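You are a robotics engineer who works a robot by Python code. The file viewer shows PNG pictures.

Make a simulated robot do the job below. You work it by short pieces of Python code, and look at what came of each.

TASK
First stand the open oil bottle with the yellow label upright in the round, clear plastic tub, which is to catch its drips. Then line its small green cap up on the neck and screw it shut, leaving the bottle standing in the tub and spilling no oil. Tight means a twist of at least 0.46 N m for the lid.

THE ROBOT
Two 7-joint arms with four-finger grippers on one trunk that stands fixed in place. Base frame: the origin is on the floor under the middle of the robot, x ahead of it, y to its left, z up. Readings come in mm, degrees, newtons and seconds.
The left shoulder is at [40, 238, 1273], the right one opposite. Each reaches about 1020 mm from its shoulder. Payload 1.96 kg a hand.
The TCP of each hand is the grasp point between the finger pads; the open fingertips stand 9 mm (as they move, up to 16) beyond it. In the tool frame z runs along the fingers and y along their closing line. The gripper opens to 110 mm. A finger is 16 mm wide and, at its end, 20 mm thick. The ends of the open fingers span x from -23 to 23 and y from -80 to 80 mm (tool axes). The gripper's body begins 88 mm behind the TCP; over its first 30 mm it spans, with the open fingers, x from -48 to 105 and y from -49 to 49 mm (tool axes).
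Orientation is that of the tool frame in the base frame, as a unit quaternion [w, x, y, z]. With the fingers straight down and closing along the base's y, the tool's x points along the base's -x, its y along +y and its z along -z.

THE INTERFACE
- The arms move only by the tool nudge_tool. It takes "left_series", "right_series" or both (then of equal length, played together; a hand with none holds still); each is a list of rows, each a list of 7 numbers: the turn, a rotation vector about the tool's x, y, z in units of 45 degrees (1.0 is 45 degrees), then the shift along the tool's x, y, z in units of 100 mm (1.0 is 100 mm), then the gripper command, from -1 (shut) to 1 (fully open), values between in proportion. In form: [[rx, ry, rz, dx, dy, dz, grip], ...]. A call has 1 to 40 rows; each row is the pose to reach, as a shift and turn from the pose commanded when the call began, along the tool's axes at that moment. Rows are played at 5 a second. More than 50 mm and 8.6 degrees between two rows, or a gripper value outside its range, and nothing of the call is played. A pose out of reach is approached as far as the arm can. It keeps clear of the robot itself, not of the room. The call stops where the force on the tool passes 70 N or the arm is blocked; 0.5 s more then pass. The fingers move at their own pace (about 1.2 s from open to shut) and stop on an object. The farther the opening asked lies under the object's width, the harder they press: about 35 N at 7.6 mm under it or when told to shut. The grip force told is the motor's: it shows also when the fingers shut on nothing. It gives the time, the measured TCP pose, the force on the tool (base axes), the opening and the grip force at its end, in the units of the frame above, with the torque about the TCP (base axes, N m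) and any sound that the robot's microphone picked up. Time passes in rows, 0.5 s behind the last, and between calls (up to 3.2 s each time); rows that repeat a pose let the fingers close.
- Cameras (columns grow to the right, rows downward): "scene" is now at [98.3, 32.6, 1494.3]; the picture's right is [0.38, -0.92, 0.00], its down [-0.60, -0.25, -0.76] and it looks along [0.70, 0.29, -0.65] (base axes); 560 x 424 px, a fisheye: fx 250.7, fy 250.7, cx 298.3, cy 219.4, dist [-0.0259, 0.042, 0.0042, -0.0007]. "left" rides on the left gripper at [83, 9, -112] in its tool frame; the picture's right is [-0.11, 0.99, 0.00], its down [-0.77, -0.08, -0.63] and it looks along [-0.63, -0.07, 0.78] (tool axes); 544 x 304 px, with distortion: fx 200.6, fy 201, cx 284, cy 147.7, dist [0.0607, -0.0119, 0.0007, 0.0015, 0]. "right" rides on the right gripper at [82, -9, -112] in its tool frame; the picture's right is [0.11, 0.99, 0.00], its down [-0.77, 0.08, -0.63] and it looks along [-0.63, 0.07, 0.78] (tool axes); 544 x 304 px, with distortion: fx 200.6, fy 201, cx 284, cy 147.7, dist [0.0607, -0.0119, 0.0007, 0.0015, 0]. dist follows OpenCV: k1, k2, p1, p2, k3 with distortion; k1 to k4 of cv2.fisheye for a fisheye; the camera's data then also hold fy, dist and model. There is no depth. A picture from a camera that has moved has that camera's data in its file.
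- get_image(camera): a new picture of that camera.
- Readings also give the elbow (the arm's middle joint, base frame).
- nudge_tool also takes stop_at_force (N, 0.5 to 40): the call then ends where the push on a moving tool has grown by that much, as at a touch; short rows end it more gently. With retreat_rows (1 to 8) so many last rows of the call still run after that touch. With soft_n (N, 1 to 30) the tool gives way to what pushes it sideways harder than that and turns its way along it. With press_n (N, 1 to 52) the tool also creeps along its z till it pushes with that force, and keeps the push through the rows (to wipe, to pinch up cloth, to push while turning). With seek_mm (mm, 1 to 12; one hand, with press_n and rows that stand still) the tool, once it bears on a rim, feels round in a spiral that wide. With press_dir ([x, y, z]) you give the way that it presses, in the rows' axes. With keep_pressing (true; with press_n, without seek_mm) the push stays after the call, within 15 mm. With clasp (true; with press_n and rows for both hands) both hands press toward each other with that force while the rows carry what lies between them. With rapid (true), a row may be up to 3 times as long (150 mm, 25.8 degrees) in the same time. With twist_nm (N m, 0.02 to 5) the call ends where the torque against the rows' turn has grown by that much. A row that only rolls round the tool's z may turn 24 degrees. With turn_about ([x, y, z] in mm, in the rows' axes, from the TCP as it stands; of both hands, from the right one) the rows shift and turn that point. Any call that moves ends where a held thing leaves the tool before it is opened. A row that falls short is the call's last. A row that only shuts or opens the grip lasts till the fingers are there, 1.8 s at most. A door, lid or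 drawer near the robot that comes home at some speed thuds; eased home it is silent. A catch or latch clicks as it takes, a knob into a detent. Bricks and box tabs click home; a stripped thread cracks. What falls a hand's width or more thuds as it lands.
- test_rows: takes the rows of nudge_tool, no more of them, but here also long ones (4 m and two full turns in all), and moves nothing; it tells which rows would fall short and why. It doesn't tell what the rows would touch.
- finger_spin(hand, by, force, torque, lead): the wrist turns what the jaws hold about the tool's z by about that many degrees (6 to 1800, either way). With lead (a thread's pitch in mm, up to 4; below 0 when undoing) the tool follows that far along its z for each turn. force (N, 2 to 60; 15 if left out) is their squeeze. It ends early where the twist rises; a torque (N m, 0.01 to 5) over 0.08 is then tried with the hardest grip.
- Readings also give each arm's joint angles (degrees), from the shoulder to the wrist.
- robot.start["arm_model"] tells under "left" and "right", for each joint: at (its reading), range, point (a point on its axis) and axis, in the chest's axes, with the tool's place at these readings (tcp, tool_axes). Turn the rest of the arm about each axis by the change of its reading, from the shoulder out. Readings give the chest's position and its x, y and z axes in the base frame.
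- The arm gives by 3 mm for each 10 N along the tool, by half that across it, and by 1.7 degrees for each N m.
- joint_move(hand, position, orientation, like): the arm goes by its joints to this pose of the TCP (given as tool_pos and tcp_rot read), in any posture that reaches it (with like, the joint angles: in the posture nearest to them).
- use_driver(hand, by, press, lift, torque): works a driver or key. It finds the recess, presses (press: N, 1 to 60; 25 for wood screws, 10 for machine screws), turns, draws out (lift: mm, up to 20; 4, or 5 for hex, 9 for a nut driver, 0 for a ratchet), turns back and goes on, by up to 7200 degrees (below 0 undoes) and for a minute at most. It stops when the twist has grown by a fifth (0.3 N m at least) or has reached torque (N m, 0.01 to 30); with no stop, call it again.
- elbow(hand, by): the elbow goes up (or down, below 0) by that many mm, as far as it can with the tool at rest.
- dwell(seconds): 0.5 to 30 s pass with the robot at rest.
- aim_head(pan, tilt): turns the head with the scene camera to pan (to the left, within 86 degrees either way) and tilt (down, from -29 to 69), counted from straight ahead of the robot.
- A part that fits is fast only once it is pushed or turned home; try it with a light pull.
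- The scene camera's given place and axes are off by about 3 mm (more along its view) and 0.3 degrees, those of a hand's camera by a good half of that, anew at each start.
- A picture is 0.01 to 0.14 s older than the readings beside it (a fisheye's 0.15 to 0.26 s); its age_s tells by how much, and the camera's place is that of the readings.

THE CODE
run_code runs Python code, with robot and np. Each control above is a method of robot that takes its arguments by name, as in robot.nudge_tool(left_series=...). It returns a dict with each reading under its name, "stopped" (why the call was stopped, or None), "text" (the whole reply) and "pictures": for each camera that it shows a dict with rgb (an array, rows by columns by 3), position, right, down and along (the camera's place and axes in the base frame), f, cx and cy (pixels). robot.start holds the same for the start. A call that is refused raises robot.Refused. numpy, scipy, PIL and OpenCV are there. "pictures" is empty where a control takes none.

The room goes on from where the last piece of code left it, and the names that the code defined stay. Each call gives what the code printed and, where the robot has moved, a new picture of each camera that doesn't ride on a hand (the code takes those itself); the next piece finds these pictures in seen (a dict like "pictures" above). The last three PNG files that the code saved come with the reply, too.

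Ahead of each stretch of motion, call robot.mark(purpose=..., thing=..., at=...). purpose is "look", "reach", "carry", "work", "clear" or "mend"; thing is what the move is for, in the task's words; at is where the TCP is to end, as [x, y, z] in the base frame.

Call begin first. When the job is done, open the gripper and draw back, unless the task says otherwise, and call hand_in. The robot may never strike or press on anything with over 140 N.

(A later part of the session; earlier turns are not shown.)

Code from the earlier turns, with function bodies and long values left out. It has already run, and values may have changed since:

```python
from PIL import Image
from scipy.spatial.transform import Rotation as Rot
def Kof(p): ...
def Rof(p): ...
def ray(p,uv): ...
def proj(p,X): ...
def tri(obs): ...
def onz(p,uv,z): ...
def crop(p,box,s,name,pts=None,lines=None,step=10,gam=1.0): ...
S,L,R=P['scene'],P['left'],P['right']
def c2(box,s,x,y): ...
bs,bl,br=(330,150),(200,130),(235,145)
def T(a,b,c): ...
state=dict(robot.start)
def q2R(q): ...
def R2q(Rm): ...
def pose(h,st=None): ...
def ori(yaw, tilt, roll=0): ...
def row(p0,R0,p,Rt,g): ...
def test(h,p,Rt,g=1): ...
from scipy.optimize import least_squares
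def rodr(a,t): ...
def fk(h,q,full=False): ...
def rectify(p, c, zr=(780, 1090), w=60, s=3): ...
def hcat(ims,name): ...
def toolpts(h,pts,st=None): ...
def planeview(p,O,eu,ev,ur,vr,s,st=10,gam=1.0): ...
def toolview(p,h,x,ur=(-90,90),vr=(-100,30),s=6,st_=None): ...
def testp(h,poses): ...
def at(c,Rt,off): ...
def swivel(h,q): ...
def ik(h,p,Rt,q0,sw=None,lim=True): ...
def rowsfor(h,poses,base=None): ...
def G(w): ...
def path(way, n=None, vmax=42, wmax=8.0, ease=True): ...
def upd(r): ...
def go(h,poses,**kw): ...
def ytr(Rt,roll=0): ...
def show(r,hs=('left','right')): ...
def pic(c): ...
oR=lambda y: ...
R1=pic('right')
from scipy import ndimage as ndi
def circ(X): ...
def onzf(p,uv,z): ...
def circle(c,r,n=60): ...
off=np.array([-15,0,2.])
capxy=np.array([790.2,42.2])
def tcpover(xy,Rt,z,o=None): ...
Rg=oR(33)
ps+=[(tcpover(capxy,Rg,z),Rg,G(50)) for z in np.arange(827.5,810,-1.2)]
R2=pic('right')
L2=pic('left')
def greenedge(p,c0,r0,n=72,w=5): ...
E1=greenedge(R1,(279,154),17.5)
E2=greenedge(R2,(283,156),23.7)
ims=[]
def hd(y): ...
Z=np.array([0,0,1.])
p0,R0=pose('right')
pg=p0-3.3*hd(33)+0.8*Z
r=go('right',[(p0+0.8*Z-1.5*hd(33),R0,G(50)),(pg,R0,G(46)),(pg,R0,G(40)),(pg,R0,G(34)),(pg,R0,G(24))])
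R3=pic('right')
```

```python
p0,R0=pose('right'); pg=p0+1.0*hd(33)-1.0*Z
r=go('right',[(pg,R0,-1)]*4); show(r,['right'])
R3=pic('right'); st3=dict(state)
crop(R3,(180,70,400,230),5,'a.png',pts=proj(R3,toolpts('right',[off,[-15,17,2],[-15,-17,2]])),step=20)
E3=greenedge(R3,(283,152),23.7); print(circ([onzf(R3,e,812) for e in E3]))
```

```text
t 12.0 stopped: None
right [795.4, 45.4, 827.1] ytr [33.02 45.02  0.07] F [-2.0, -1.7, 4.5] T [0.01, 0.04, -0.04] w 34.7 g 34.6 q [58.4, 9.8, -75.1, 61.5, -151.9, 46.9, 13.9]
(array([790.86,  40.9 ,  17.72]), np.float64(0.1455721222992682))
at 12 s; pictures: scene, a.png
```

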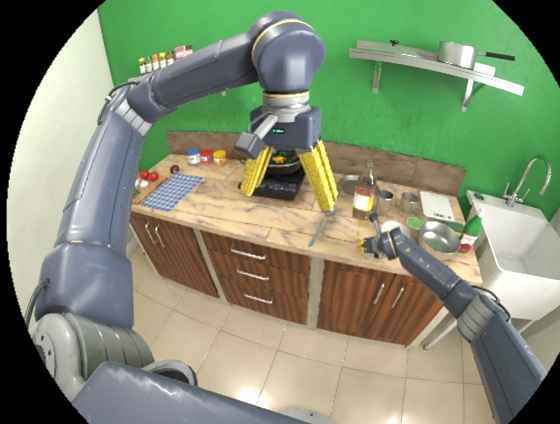

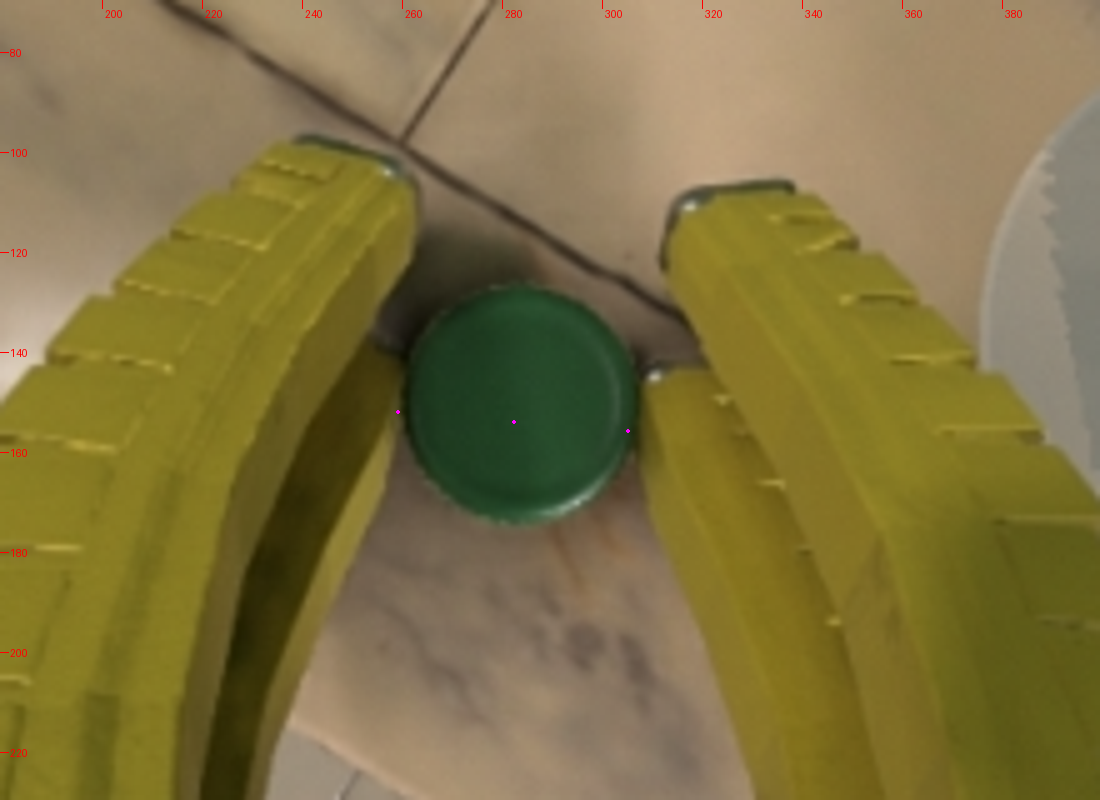

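```python
robot.mark(purpose='carry',thing='small green cap',at=[770,-200,1090])
p0,R0=pose('right')
r=go('right',[(p0+dz*Z,R0,-1) for dz in (3,9,18,26,30)]); show(r,['right'])
R4=pic('right'); st4=dict(state); L4=pic('left'); S4=pic('scene')
crop(R4,(180,70,400,230),5,'a.png',pts=proj(R4,toolpts('right',[off,[-15,17,2],[-15,-17,2]])),step=20)
E4=greenedge(R4,(283,151),23.7); print(circ(E3),circ(E4))
hcat([crop(L4,(230,130,270,170),12,'c.png'),crop(S4,(345,220,385,260),12,'c.png')],'c.png')
```

```text
t 13.4 stopped: None
right [796.3, 45.5, 856.3] ytr [32.9  44.84 -0.02] F [0.3, 1.1, 0.1] T [0.01, 0.04, 0.0] w 33.9 g 35.0 q [60.3, 10.9, -75.2, 64.9, -152.2, 50.3, 14.3]
(array([283.85, 150.72,  23.48]), np.float64(0.20178874352656118)) (array([283.77, 150.14,  23.38]), np.float64(0.2555420674168761))
at 13 s; pictures: scene, a.png, c.png
```

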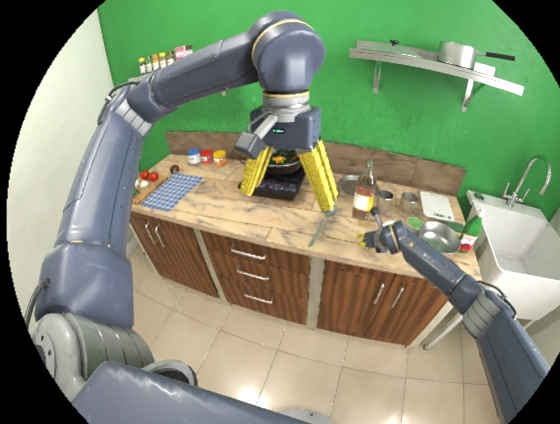

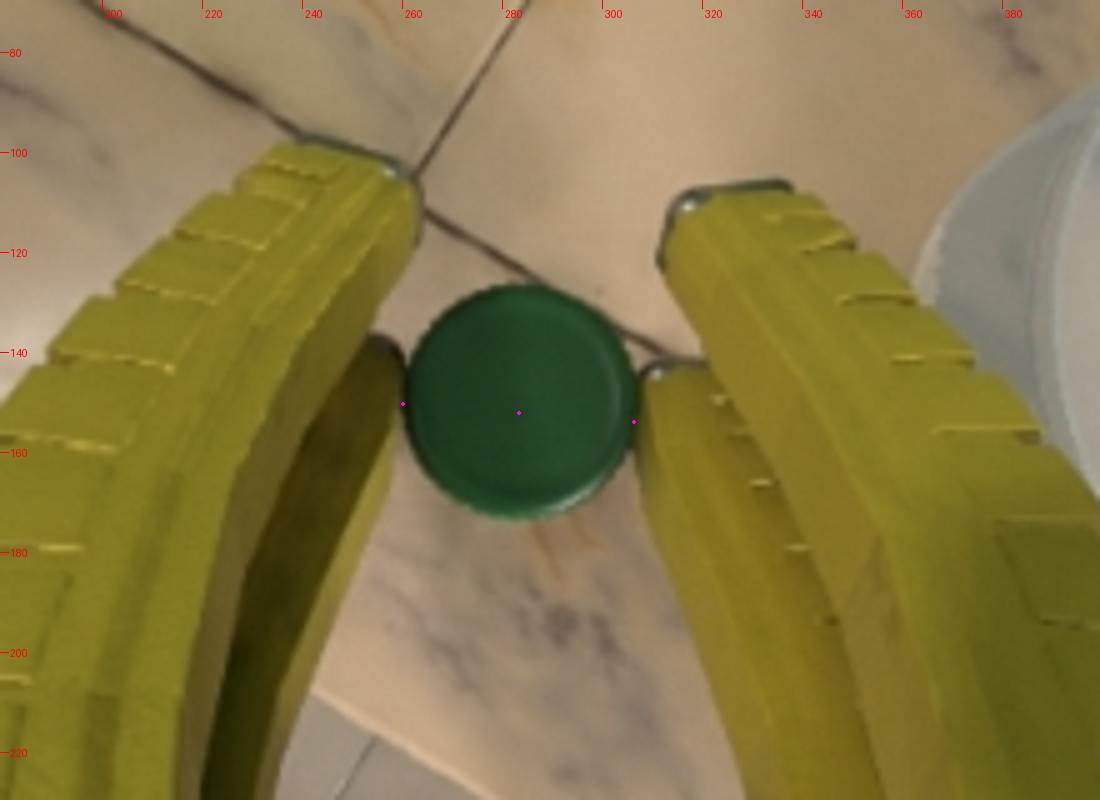

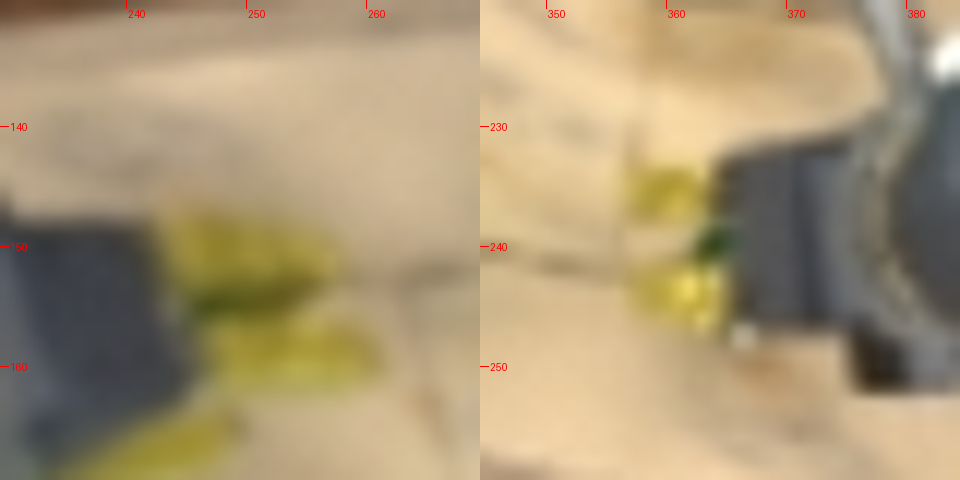

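```python
robot.mark(purpose='carry',thing='small green cap',at=[815,-225,1050])
p0,R0=pose('right')
ps=path([(p0,R0,-1),(np.array([798,-15,945.]),oR(38),-1),(np.array([815,-225,1050.]),oR(50),-1)],vmax=36); print(len(ps)); t=testp('right',ps); print(t)
if 'every' in t:
    r=go('right',ps); show(r,['right'])
    R5=pic('right'); st5=dict(state); L5=pic('left'); S5=pic('scene')
    crop(R5,(0,0,544,304),2,'a.png',step=50,lines=[proj(R5,circle([886,-61,851],60))])
    print(circ(greenedge(R5,(283,151),23.7)))
```

```text
14
every row is in reach
t 16.5 stopped: None
right [815.7, -226.0, 1047.4] ytr [50.02 45.21  0.17] F [0.0, 0.8, 0.2] T [0.02, -0.02, -0.01] w 33.9 g 34.4 q [74.1, 38.2, -69.3, 70.2, -104.0, 63.0, -43.2]
(array([283.7 , 150.48,  23.42]), np.float64(0.32496006643106745))
at 17 s; pictures: scene, a.png
```

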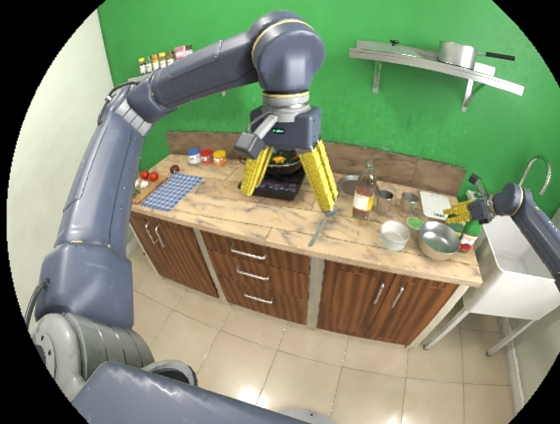

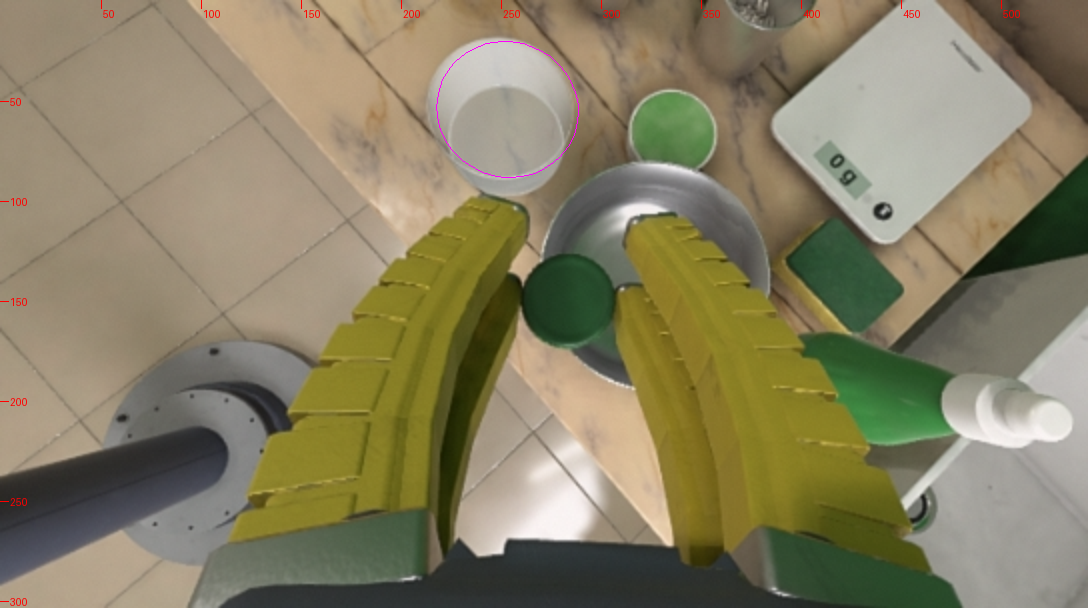

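```python
rim1=[c2((230,20),4,*p) for p in [(567,380),(590,262),(640,175),(720,115),(840,91),(960,115),(1080,200),(1150,320),(1165,420),(1130,560),(1040,650),(900,688),(780,668)]]
rim5=[(x/2-.5,y/2-.5) for x,y in [(427,105),(450,55),(500,37),(550,55),(577,110),(565,152),(440,145)]]
def f(c): return np.r_[[np.linalg.norm(onzf(R1,e,c[2])[:2]-c[:2])-c[3] for e in rim1],[np.linalg.norm(onzf(R5,e,c[2])[:2]-c[:2])-c[3] for e in rim5]]
s=least_squares(f,[886,-61,851,60]); print(s.x,s.fun)
p0,R0=pose('left')
tail=[(np.array([985,102,957.]),ori(-4,83),1),(np.array([975,100,1040.]),ori(-4,83),1),(np.array([880,-59,1040.]),ori(-15,83),1),(np.array([880,-59,957.]),ori(-15,83),1)]
for via in [None,([640,120,1180],-40,80),([640,120,1180],-55,90),([680,100,1150],-50,95),([680,100,1150],-35,95)]:
    ps=([] if via is None else [(np.array(via[0],float),ori(via[1],via[2]),1)])+[(np.array([870,110,975.]),ori(-4,83),1)]+tail
    print(via,testp('left',ps))
```

```text
[881.86 -60.28 854.88  62.11] [-0.51 -1.24 -0.22  0.18 -0.4  -0.4  -0.34 -0.29 -0.47  0.06 -0.15 -0.46 -0.14  0.96  0.92  0.54  0.57  0.18  1.16  0.04]
None left hand would fall short: row 1, 2, 3, 4, 5 (row 1: joint 5 at its end (1 is at the shoulder); short by 199.0 mm and 30.0 degrees; another posture of the arm reaches the last pose)
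([640, 120, 1180], -40, 80) left hand would fall short: row 2, 3, 4, 5, 6 (row 2: joint 5, 7 at its end (1 is at the shoulder); short by 253.0 mm and 32.0 degrees; another posture of the arm reaches the last pose)
([640, 120, 1180], -55, 90) left hand would fall short: row 2, 3, 4, 5, 6 (row 2: joint 5, 7 at its end (1 is at the shoulder); short by 154.0 mm and 28.0 degrees; another posture of the arm reaches the last pose)
([680, 100, 1150], -50, 95) left hand would fall short: row 2, 3, 4, 5, 6 (row 2: joint 5, 7 at its end (1 is at the shoulder); short by 141.0 mm and 28.0 degrees; another posture of the arm reaches the last pose)
([680, 100, 1150], -35, 95) left hand would fall short: row 1, 2, 3, 4, 5, 6 (row 1: joint 5 at its end (1 is at the shoulder); short by 112.0 mm and 37.0 degrees; another posture of the arm reaches the last pose)
at 17 s; pictures: scene
```

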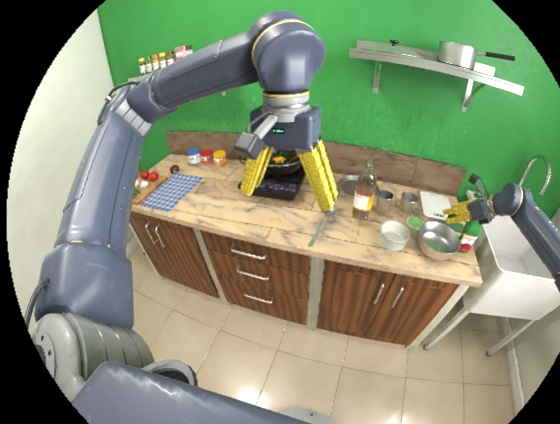

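```python
tub=np.array([883,-60.3])
Rt=ori(-4,83); pt=np.array([855,112,977.]); ql,e,a=ik('left',pt,Rt,[60,20,-75,73,-10,-52,105.],-20); print(ql,e,a)
robot.mark(purpose='reach',thing='open oil bottle with the yellow label',at=[988,102,960])
try:
    r=upd(robot.joint_move(hand='left',position=[float(x) for x in pt],orientation=[float(x) for x in R2q(Rt)],like=[float(x) for x in ql])); show(r)
    L6=pic('left'); S6=pic('scene'); st6=dict(state)
    crop(L6,(0,0,544,304),2,'a.png',step=50,pts=proj(L6,[[994,102,z] for z in range(800,1080,20)]))
    rectify(L6,(994,102),(780,1100),70,3).save('b.png')
except robot.Refused as e: print(e)
```

```text
[ 56.3   22.45 -73.31  77.58 -10.39 -55.44 104.15] 1.9837924369500665e-05 1.07797754922699e-06
t 22.6 stopped: None
left [856.2, 112.6, 977.5] ytr [-3.73 83.02  0.1 ] F [1.0, 0.5, 1.7] T [0.03, -0.01, -0.02] w 109.7 g 0.0 q [53.8, 21.6, -68.6, 77.6, -11.3, -54.1, 99.8]
right [815.6, -226.0, 1047.1] ytr [50.02 45.21  0.17] F [0.6, 0.3, -1.0] T [0.03, 0.01, -0.02] w 33.9 g 35.1 q [74.1, 38.2, -69.3, 70.2, -104.0, 63.0, -43.1]
at 23 s; pictures: scene, a.png, b.png
```

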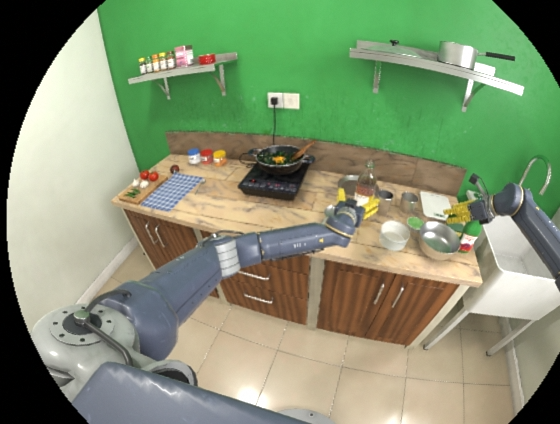

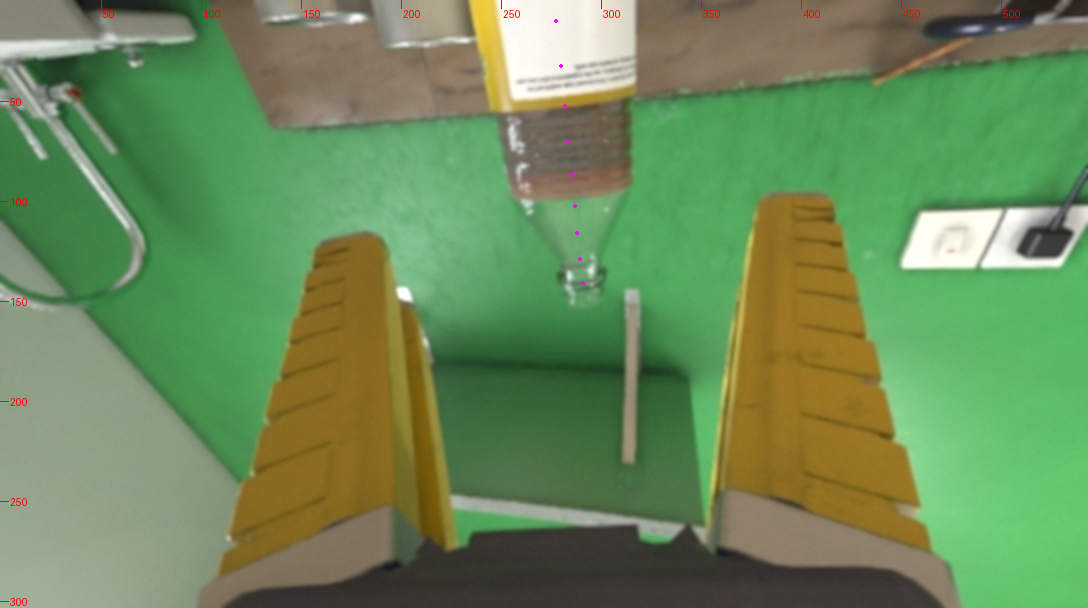

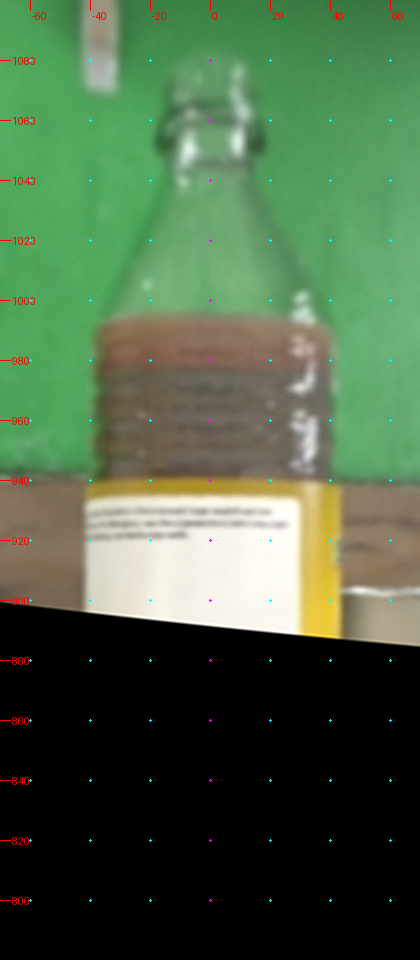

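```python
print(tri([(L6,(290.3,138.5)),(S,c2(bs,8,322,124)),(L,c2(bl,8,545,913)),(R,c2(br,8,608,866))]))
p0,R0=pose('left')
for x,tl in [(986,85),(989,85),(986,83),(989,83),(992,83),(992,81)]:
    Rt=ori(-3.5,tl); pgl=np.array([x,102,961.])
    ps=path([(p0,R0,1),(pgl,Rt,1)],vmax=25)
    w=pgl-Rt.apply([0,0,227.8]); 
    print(x,tl,round(np.linalg.norm(w-[40,238.3,1273]),1),testp('left',ps+[(np.array([975,100,1045.]),Rt,1),(np.array([876,-59,1045.]),ori(-15,tl),1),(np.array([876,-59,961.]),ori(-15,tl),1)]))
```

```text
(array([ 989.2,  101.8, 1052.4]), [0.6, 0.9, 0.9, 1.9])
986 85 786.1 every row is in reach
989 85 788.9 every row is in reach
986 83 784.0 every row is in reach
989 83 786.8 every row is in reach
992 83 789.5 every row is in reach
992 81 787.7 every row is in reach
at 23 s; pictures: scene
```

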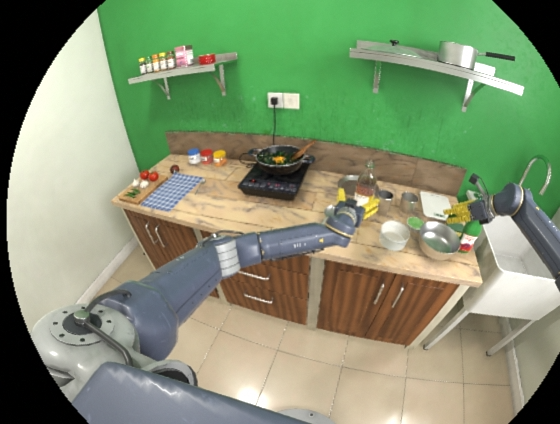

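```python
TL=84.5
p0,R0=pose('left'); Rt=ori(-3.5,TL); pgl=np.array([987.5,102,961.])
ps=path([(p0,R0,1),(pgl,Rt,1)],vmax=18); print(len(ps))
r=go('left',ps); show(r,['left'])
L7=pic('left'); S7=pic('scene'); st7=dict(state)
crop(L7,(0,0,544,304),2,'a.png',step=50,pts=proj(L7,[[990,102,z] for z in range(893,1080,20)]))
rectify(L7,(990,102),(900,1110),70,4).save('b.png')
crop(S7,(320,150,420,250),7,'c.png')
```

```text
10
t 25.0 stopped: None
left [986.6, 100.1, 960.5] ytr [-3.89 84.32  0.13] F [-0.8, 0.0, 0.6] T [-0.02, -0.02, 0.03] w 109.7 g 0.0 q [65.3, -0.8, -71.4, 19.7, -54.2, -22.7, 132.8]
at 25 s; pictures: scene, a.png, b.png, c.png
```

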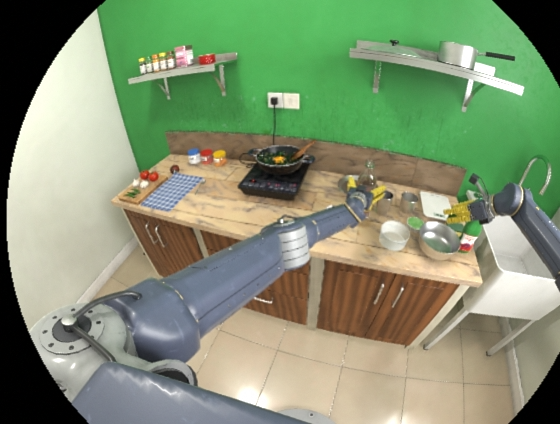

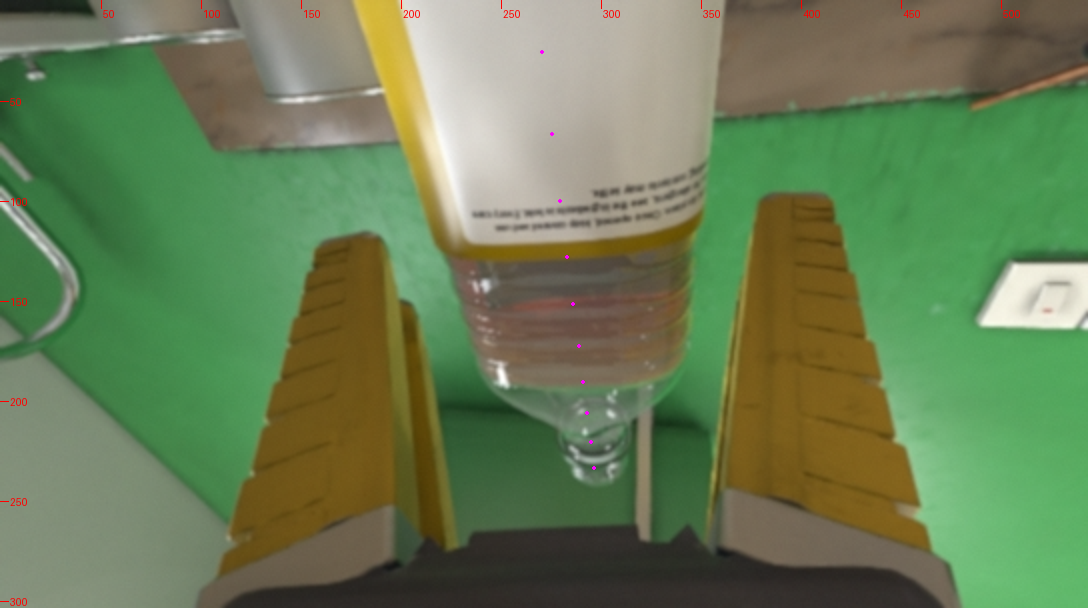

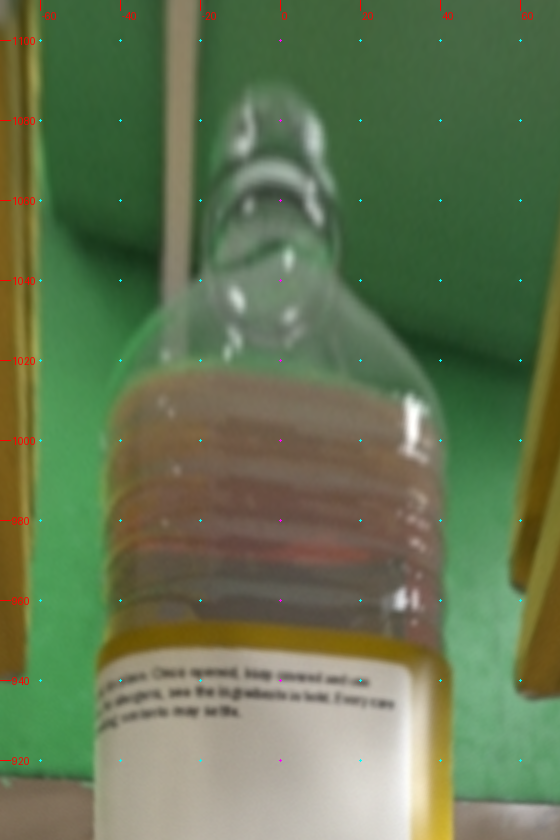

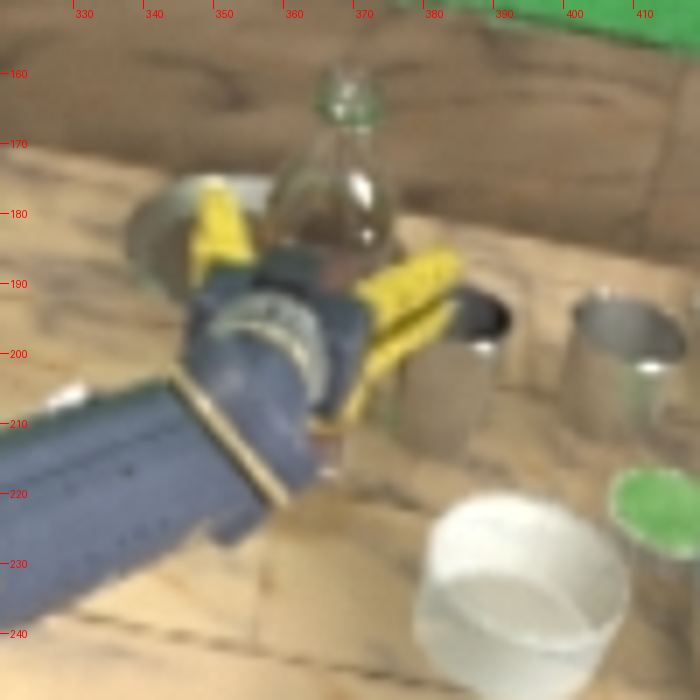

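```python
p0,R0=pose('left'); Rz=lambda a: Rot.from_euler('z',a,degrees=True)
pg=p0+[0.3,3.0,0]; Rg=Rz(1.3)*R0
r=go('left',[(pg,Rg,G(100)),(pg,Rg,G(92)),(pg,Rg,G(85)),(pg,Rg,G(78)),(pg,Rg,-1)]); show(r,['left'])
L8=pic('left'); S8=pic('scene'); st8=dict(state)
crop(L8,(0,0,544,304),2,'a.png',step=50,pts=proj(L8,[[990,103.5,z] for z in range(893,1080,20)]))
rectify(L8,(990,103.5),(900,1110),70,4).save('b.png')
```

```text
t 27.6 stopped: None
left [986.5, 103.7, 960.4] ytr [-2.18 84.32  0.14] F [-0.9, -1.1, 2.0] T [-0.01, -0.06, -0.04] w 75.8 g 32.1 q [65.1, -1.2, -70.1, 19.3, -52.2, -24.2, 130.6]
at 28 s; pictures: scene, a.png, b.png
```

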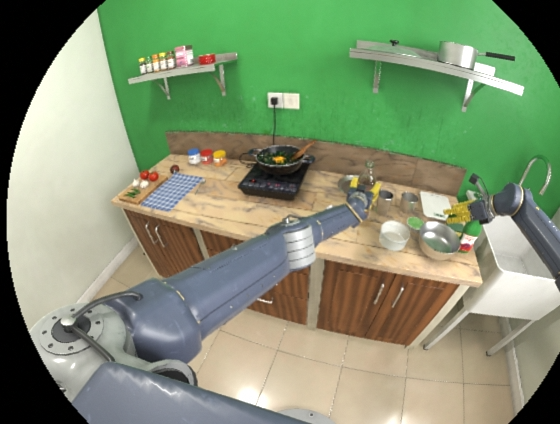

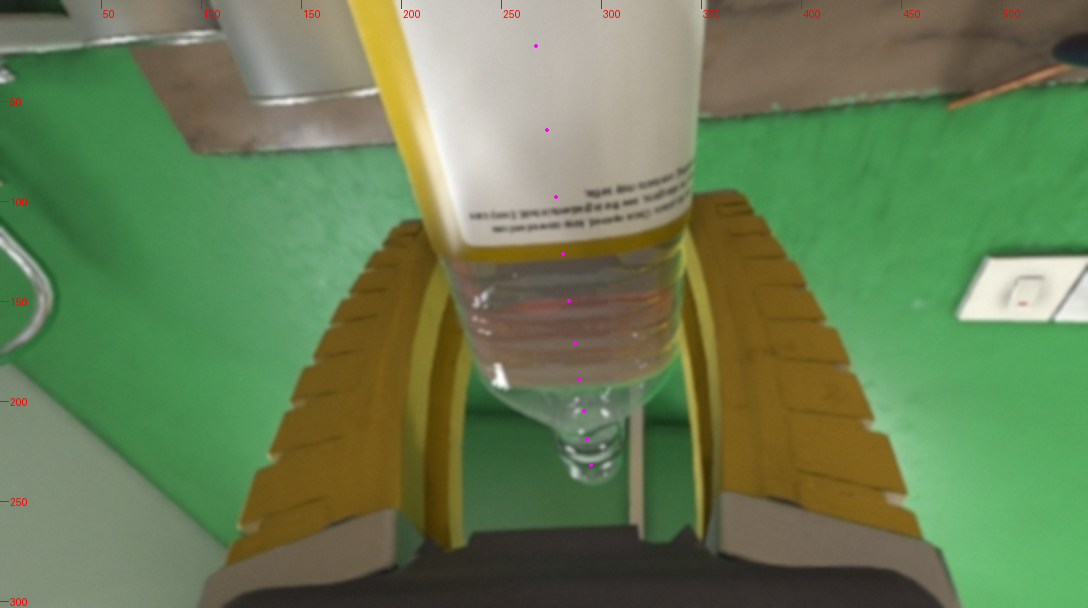

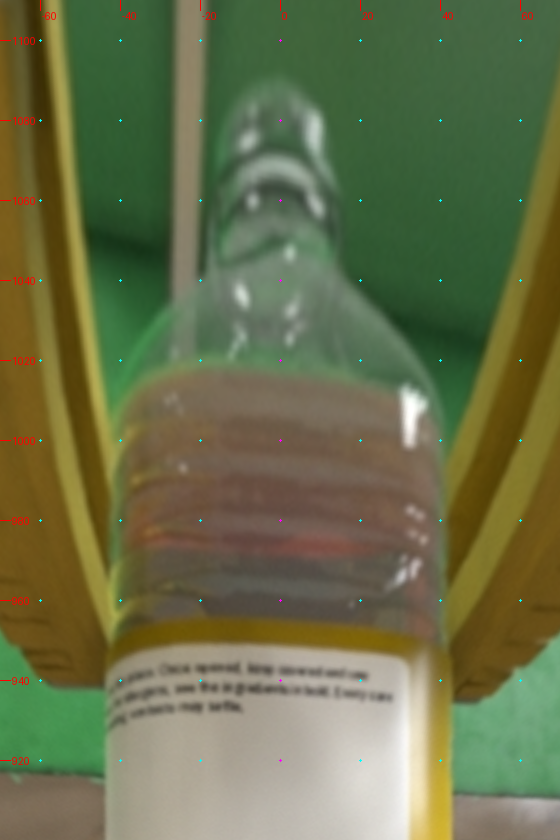

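```python
robot.mark(purpose='carry',thing='open oil bottle with the yellow label',at=[878,-59,963])
p0,R0=pose('left')
ps=path([(p0,R0,-1),(p0+[-3,0,25],R0,-1),(p0+[-35,-8,80],R0,-1)],vmax=14); print(len(ps))
r=go('left',ps); show(r,['left'])
L9=pic('left'); S9=pic('scene'); st9=dict(state)
Image.fromarray(np.hstack([L8['rgb'][:,150:420],L9['rgb'][:,150:420]])).resize((1080,608),Image.BICUBIC).save('a.png')
crop(S9,(320,130,420,250),7,'c.png')
```

```text
9
t 29.8 stopped: None
left [949.7, 96.8, 1040.1] ytr [-2.43 84.    0.03] F [-0.6, 0.4, -7.9] T [0.05, 0.04, 0.0] w 75.2 g 31.8 q [63.3, 11.6, -66.2, 55.5, -12.1, -42.4, 94.9]
at 30 s; pictures: scene, a.png, c.png
```

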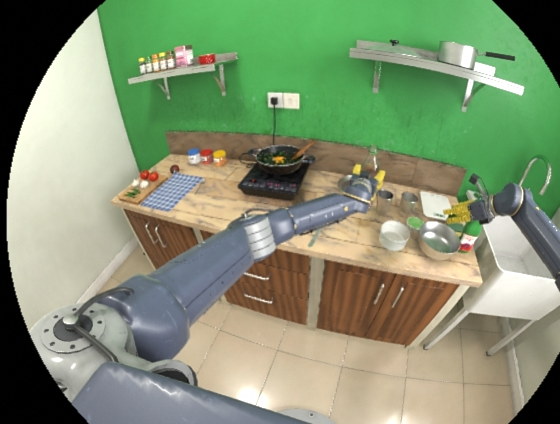

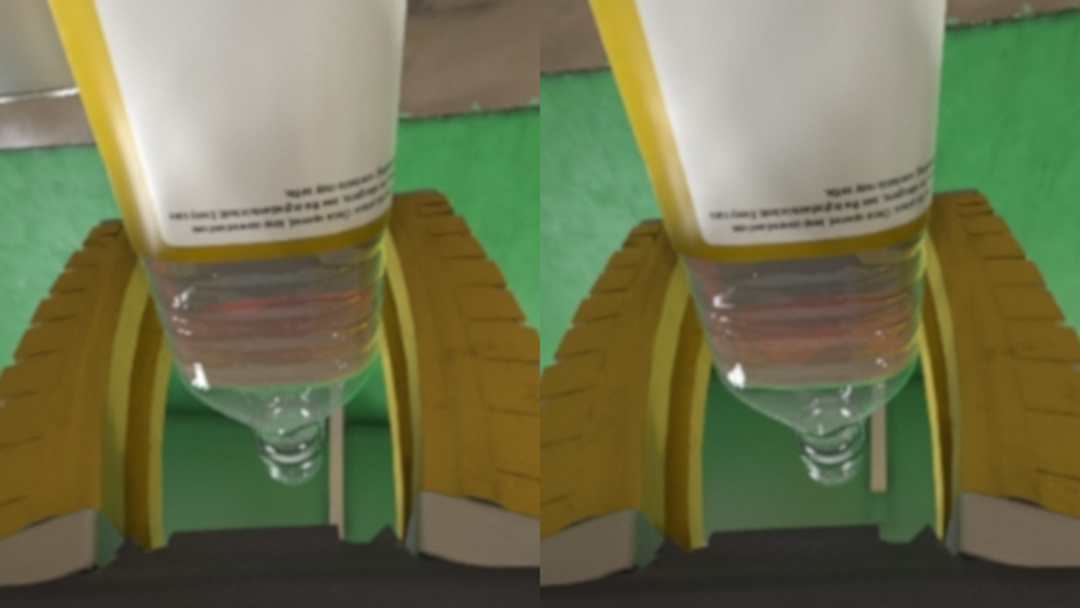

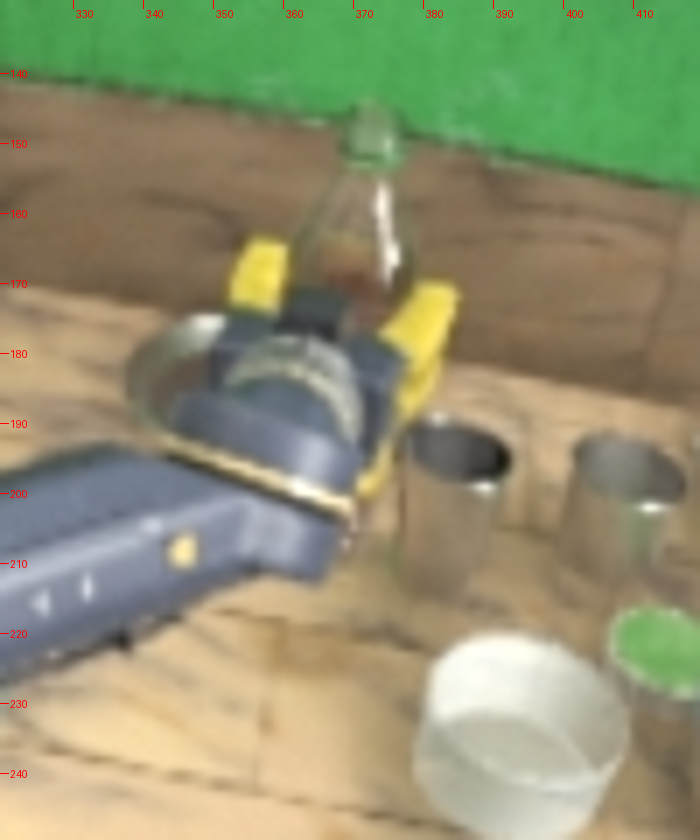

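```python
p0,R0=pose('left'); Rt=ori(-20,84.3); pt=np.r_[tub,1038]-3*hd(-20)
ps=path([(p0,R0,-1),(pt,Rt,-1)],vmax=20); t=testp('left',ps); print(len(ps),t)
r=go('left',ps); show(r,['left'])
L10=pic('left'); S10=pic('scene'); R10=pic('right'); st10=dict(state)
def sq(c,yaw,a=37,rc=17):
    pts=[]
    for k in range(4):
        cx,cy=[(1,1),(-1,1),(-1,-1),(1,-1)][k]
        for t in np.linspace(0,90,6)+90*k: pts.append([cx*(a-rc)+rc*np.cos(np.radians(t)),cy*(a-rc)+rc*np.sin(np.radians(t)),0])
    pts.append(pts[0]); return np.array(c)+Rz(yaw).apply(pts)
b=pose('left')[0]+3*hd(-20)-163.5*Z; print(b)
crop(R10,(170,0,330,120),6,'a.png',lines=[proj(R10,circle([883,-60.3,854],61.5)),proj(R10,sq(b,-20))])
crop(S10,(350,160,440,260),8,'c.png',lines=[proj(S10,circle([883,-60.3,854],61.5)),proj(S10,sq(b,-20))])
```

```text
12 every row is in reach
t 32.8 stopped: None
left [880.8, -60.3, 1036.9] ytr [-19.89  84.77   0.24] F [0.2, 0.2, -8.7] T [0.01, 0.07, 0.01] w 75.2 g 32.7 q [62.1, 8.5, -71.7, 65.4, -11.3, -38.0, 91.5]
[883.62 -61.33 873.4 ]
at 33 s; pictures: scene, a.png, c.png
```

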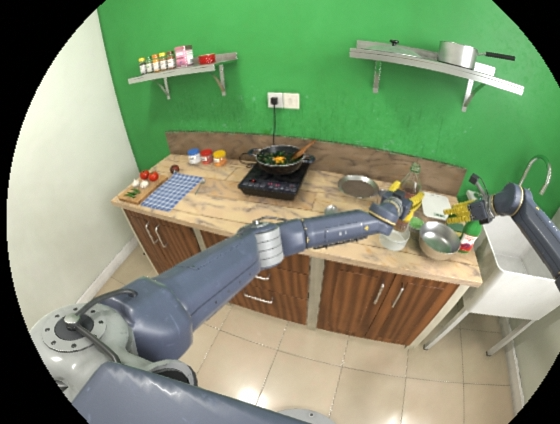

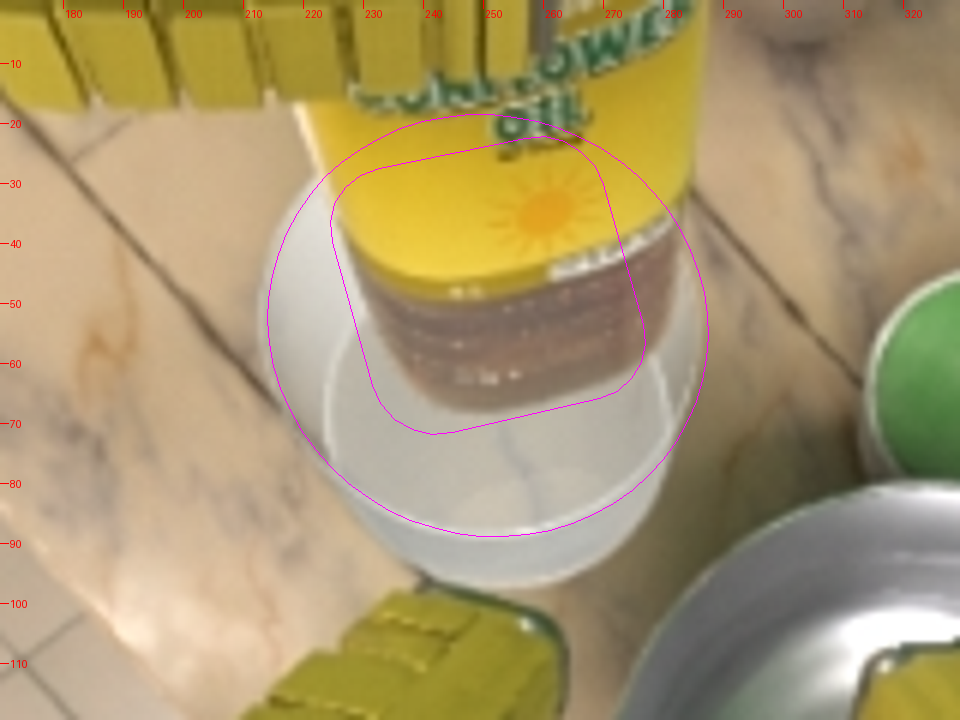

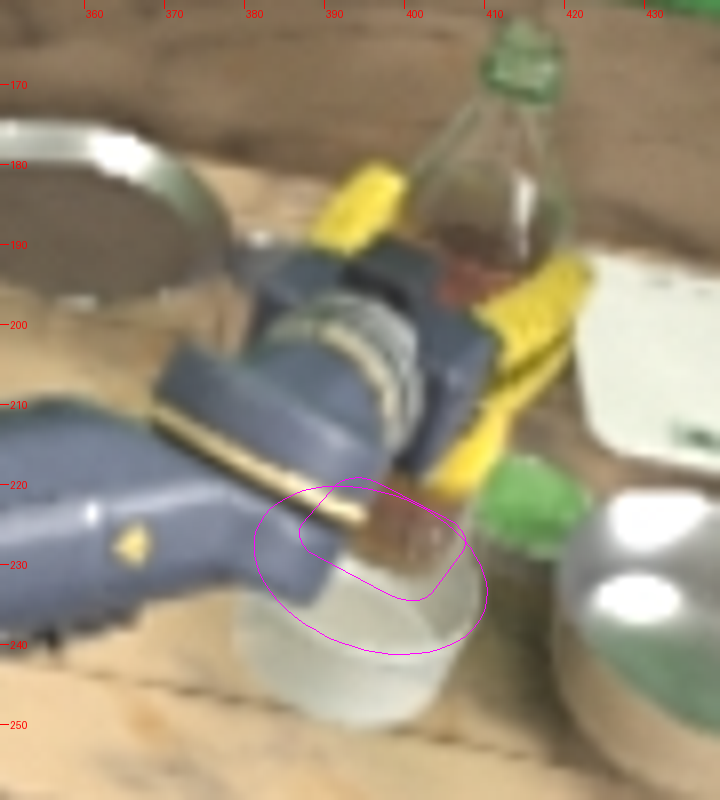

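```python
p0,R0=pose('left'); c=p0-8*hd(-25); Rt=Rot.from_rotvec(hd(70)*0.4,degrees=True)*R0; print(ytr(Rt))
robot.mark(purpose='carry',thing='open oil bottle with the yellow label',at=[float(c[0]),float(c[1]),962])
zs=list(np.arange(p0[2]-3,969,-4.8))+list(np.arange(968,954,-1.5))
ps=[]
for i,z in enumerate(zs):
    a=min(1,(i+1)/4); p=p0*(1-a)+c*a; p[2]=z; ps.append((p,Rt,-1))
r=go('left',ps,stop_at_force=6); show(r,['left'])
L11=pic('left'); S11=pic('scene'); R11=pic('right'); st11=dict(state)
crop(R11,(170,0,330,120),6,'a.png',lines=[proj(R11,circle([883,-60.3,854],61.5))])
crop(S11,(350,160,440,260),8,'c.png')
crop(L11,(0,0,544,304),2,'b.png',step=50)
```

```text
[-19.89  84.37   0.24]
t 37.6 stopped: stopped in row 21 (left hand): the force on the tool changed by as much as was asked; the commanded pose now lies on the row's line, as far along as the tool got
left [875.1, -56.4, 964.7] ytr [-20.22  84.48   0.  ] F [-0.4, -0.2, -4.6] T [0.06, 0.03, 0.01] w 75.2 g 31.8 q [56.2, 6.5, -69.9, 59.2, -25.8, -32.5, 98.7]
at 38 s; pictures: scene, a.png, c.png, b.png
```

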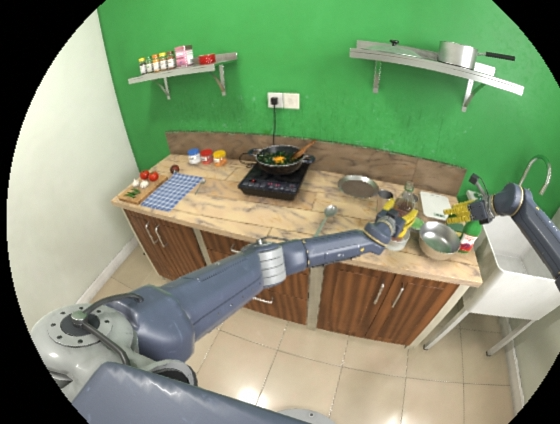

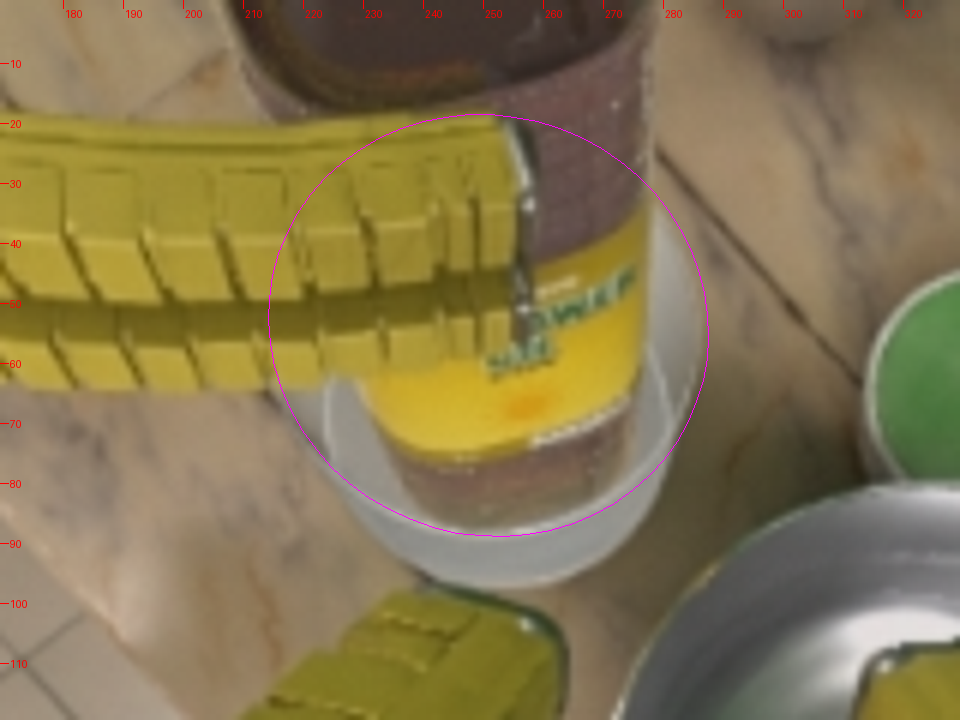

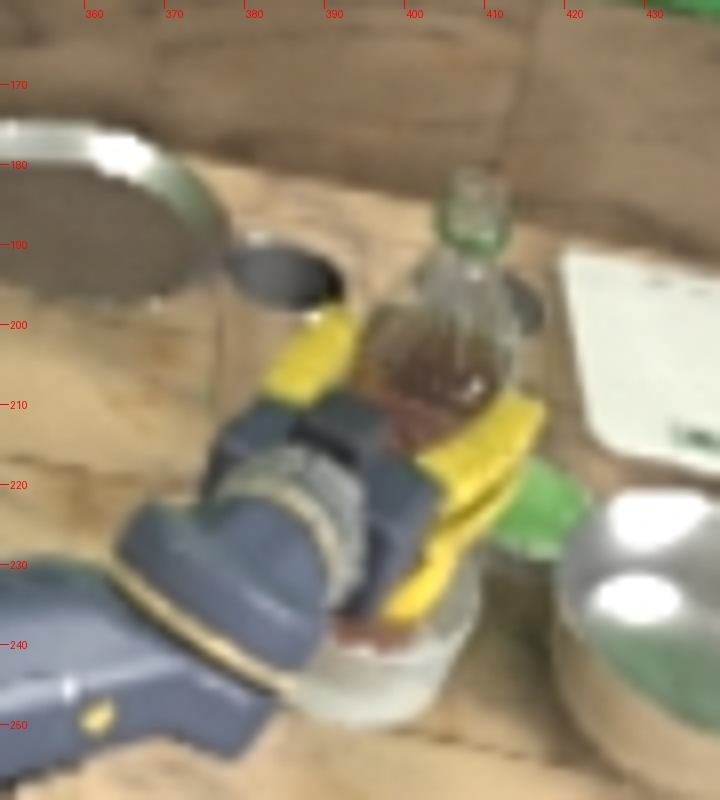

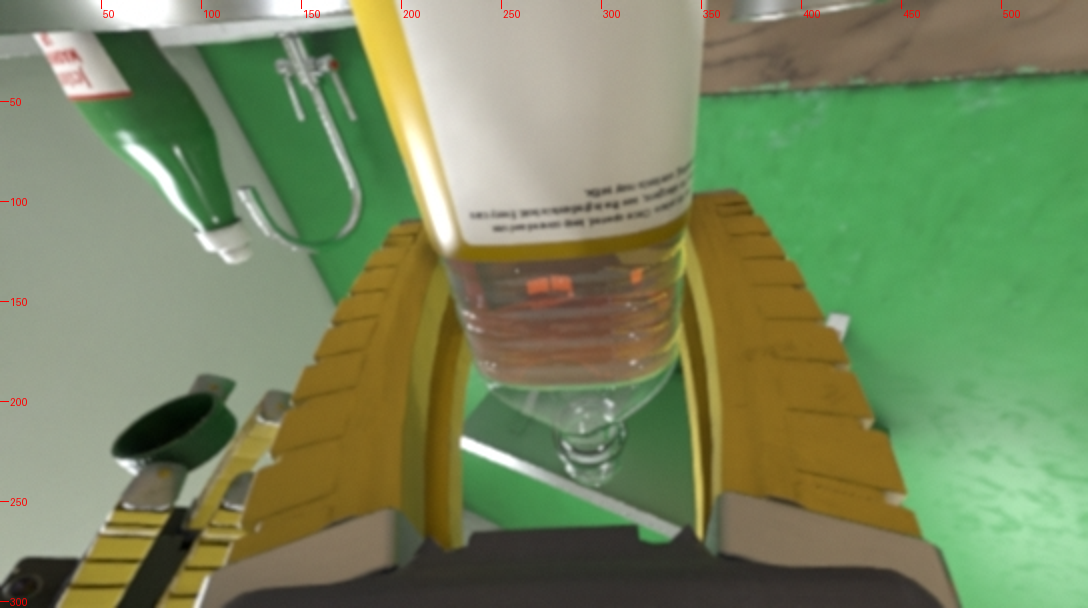

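```python
pr,Rr=pose('right')
E=greenedge(R11,(283,151),23.7); ztop=pr[2]-15.3; cc,_=circ([onzf(R11,e,ztop) for e in E]); print(pr,cc,ztop)
capc=np.array([cc[0],cc[1],ztop]); print('cap top in tool',Rr.inv().apply(capc-pr))
crop(L11,(30,170,160,280),8,'a.png',lines=[proj(L11,circle(capc,17.5)),proj(L11,circle(capc-15*Z,17.5))],gam=.7)
rectify(L11,capc,(ztop-45,ztop+45),50,10).save('b.png')
```

```text
[ 815.1 -226.  1047.7] [ 811.5  -231.68   17.82] 1032.4
cap top in tool [-15.55   0.93   6.05]
at 38 s; pictures: a.png, b.png
```

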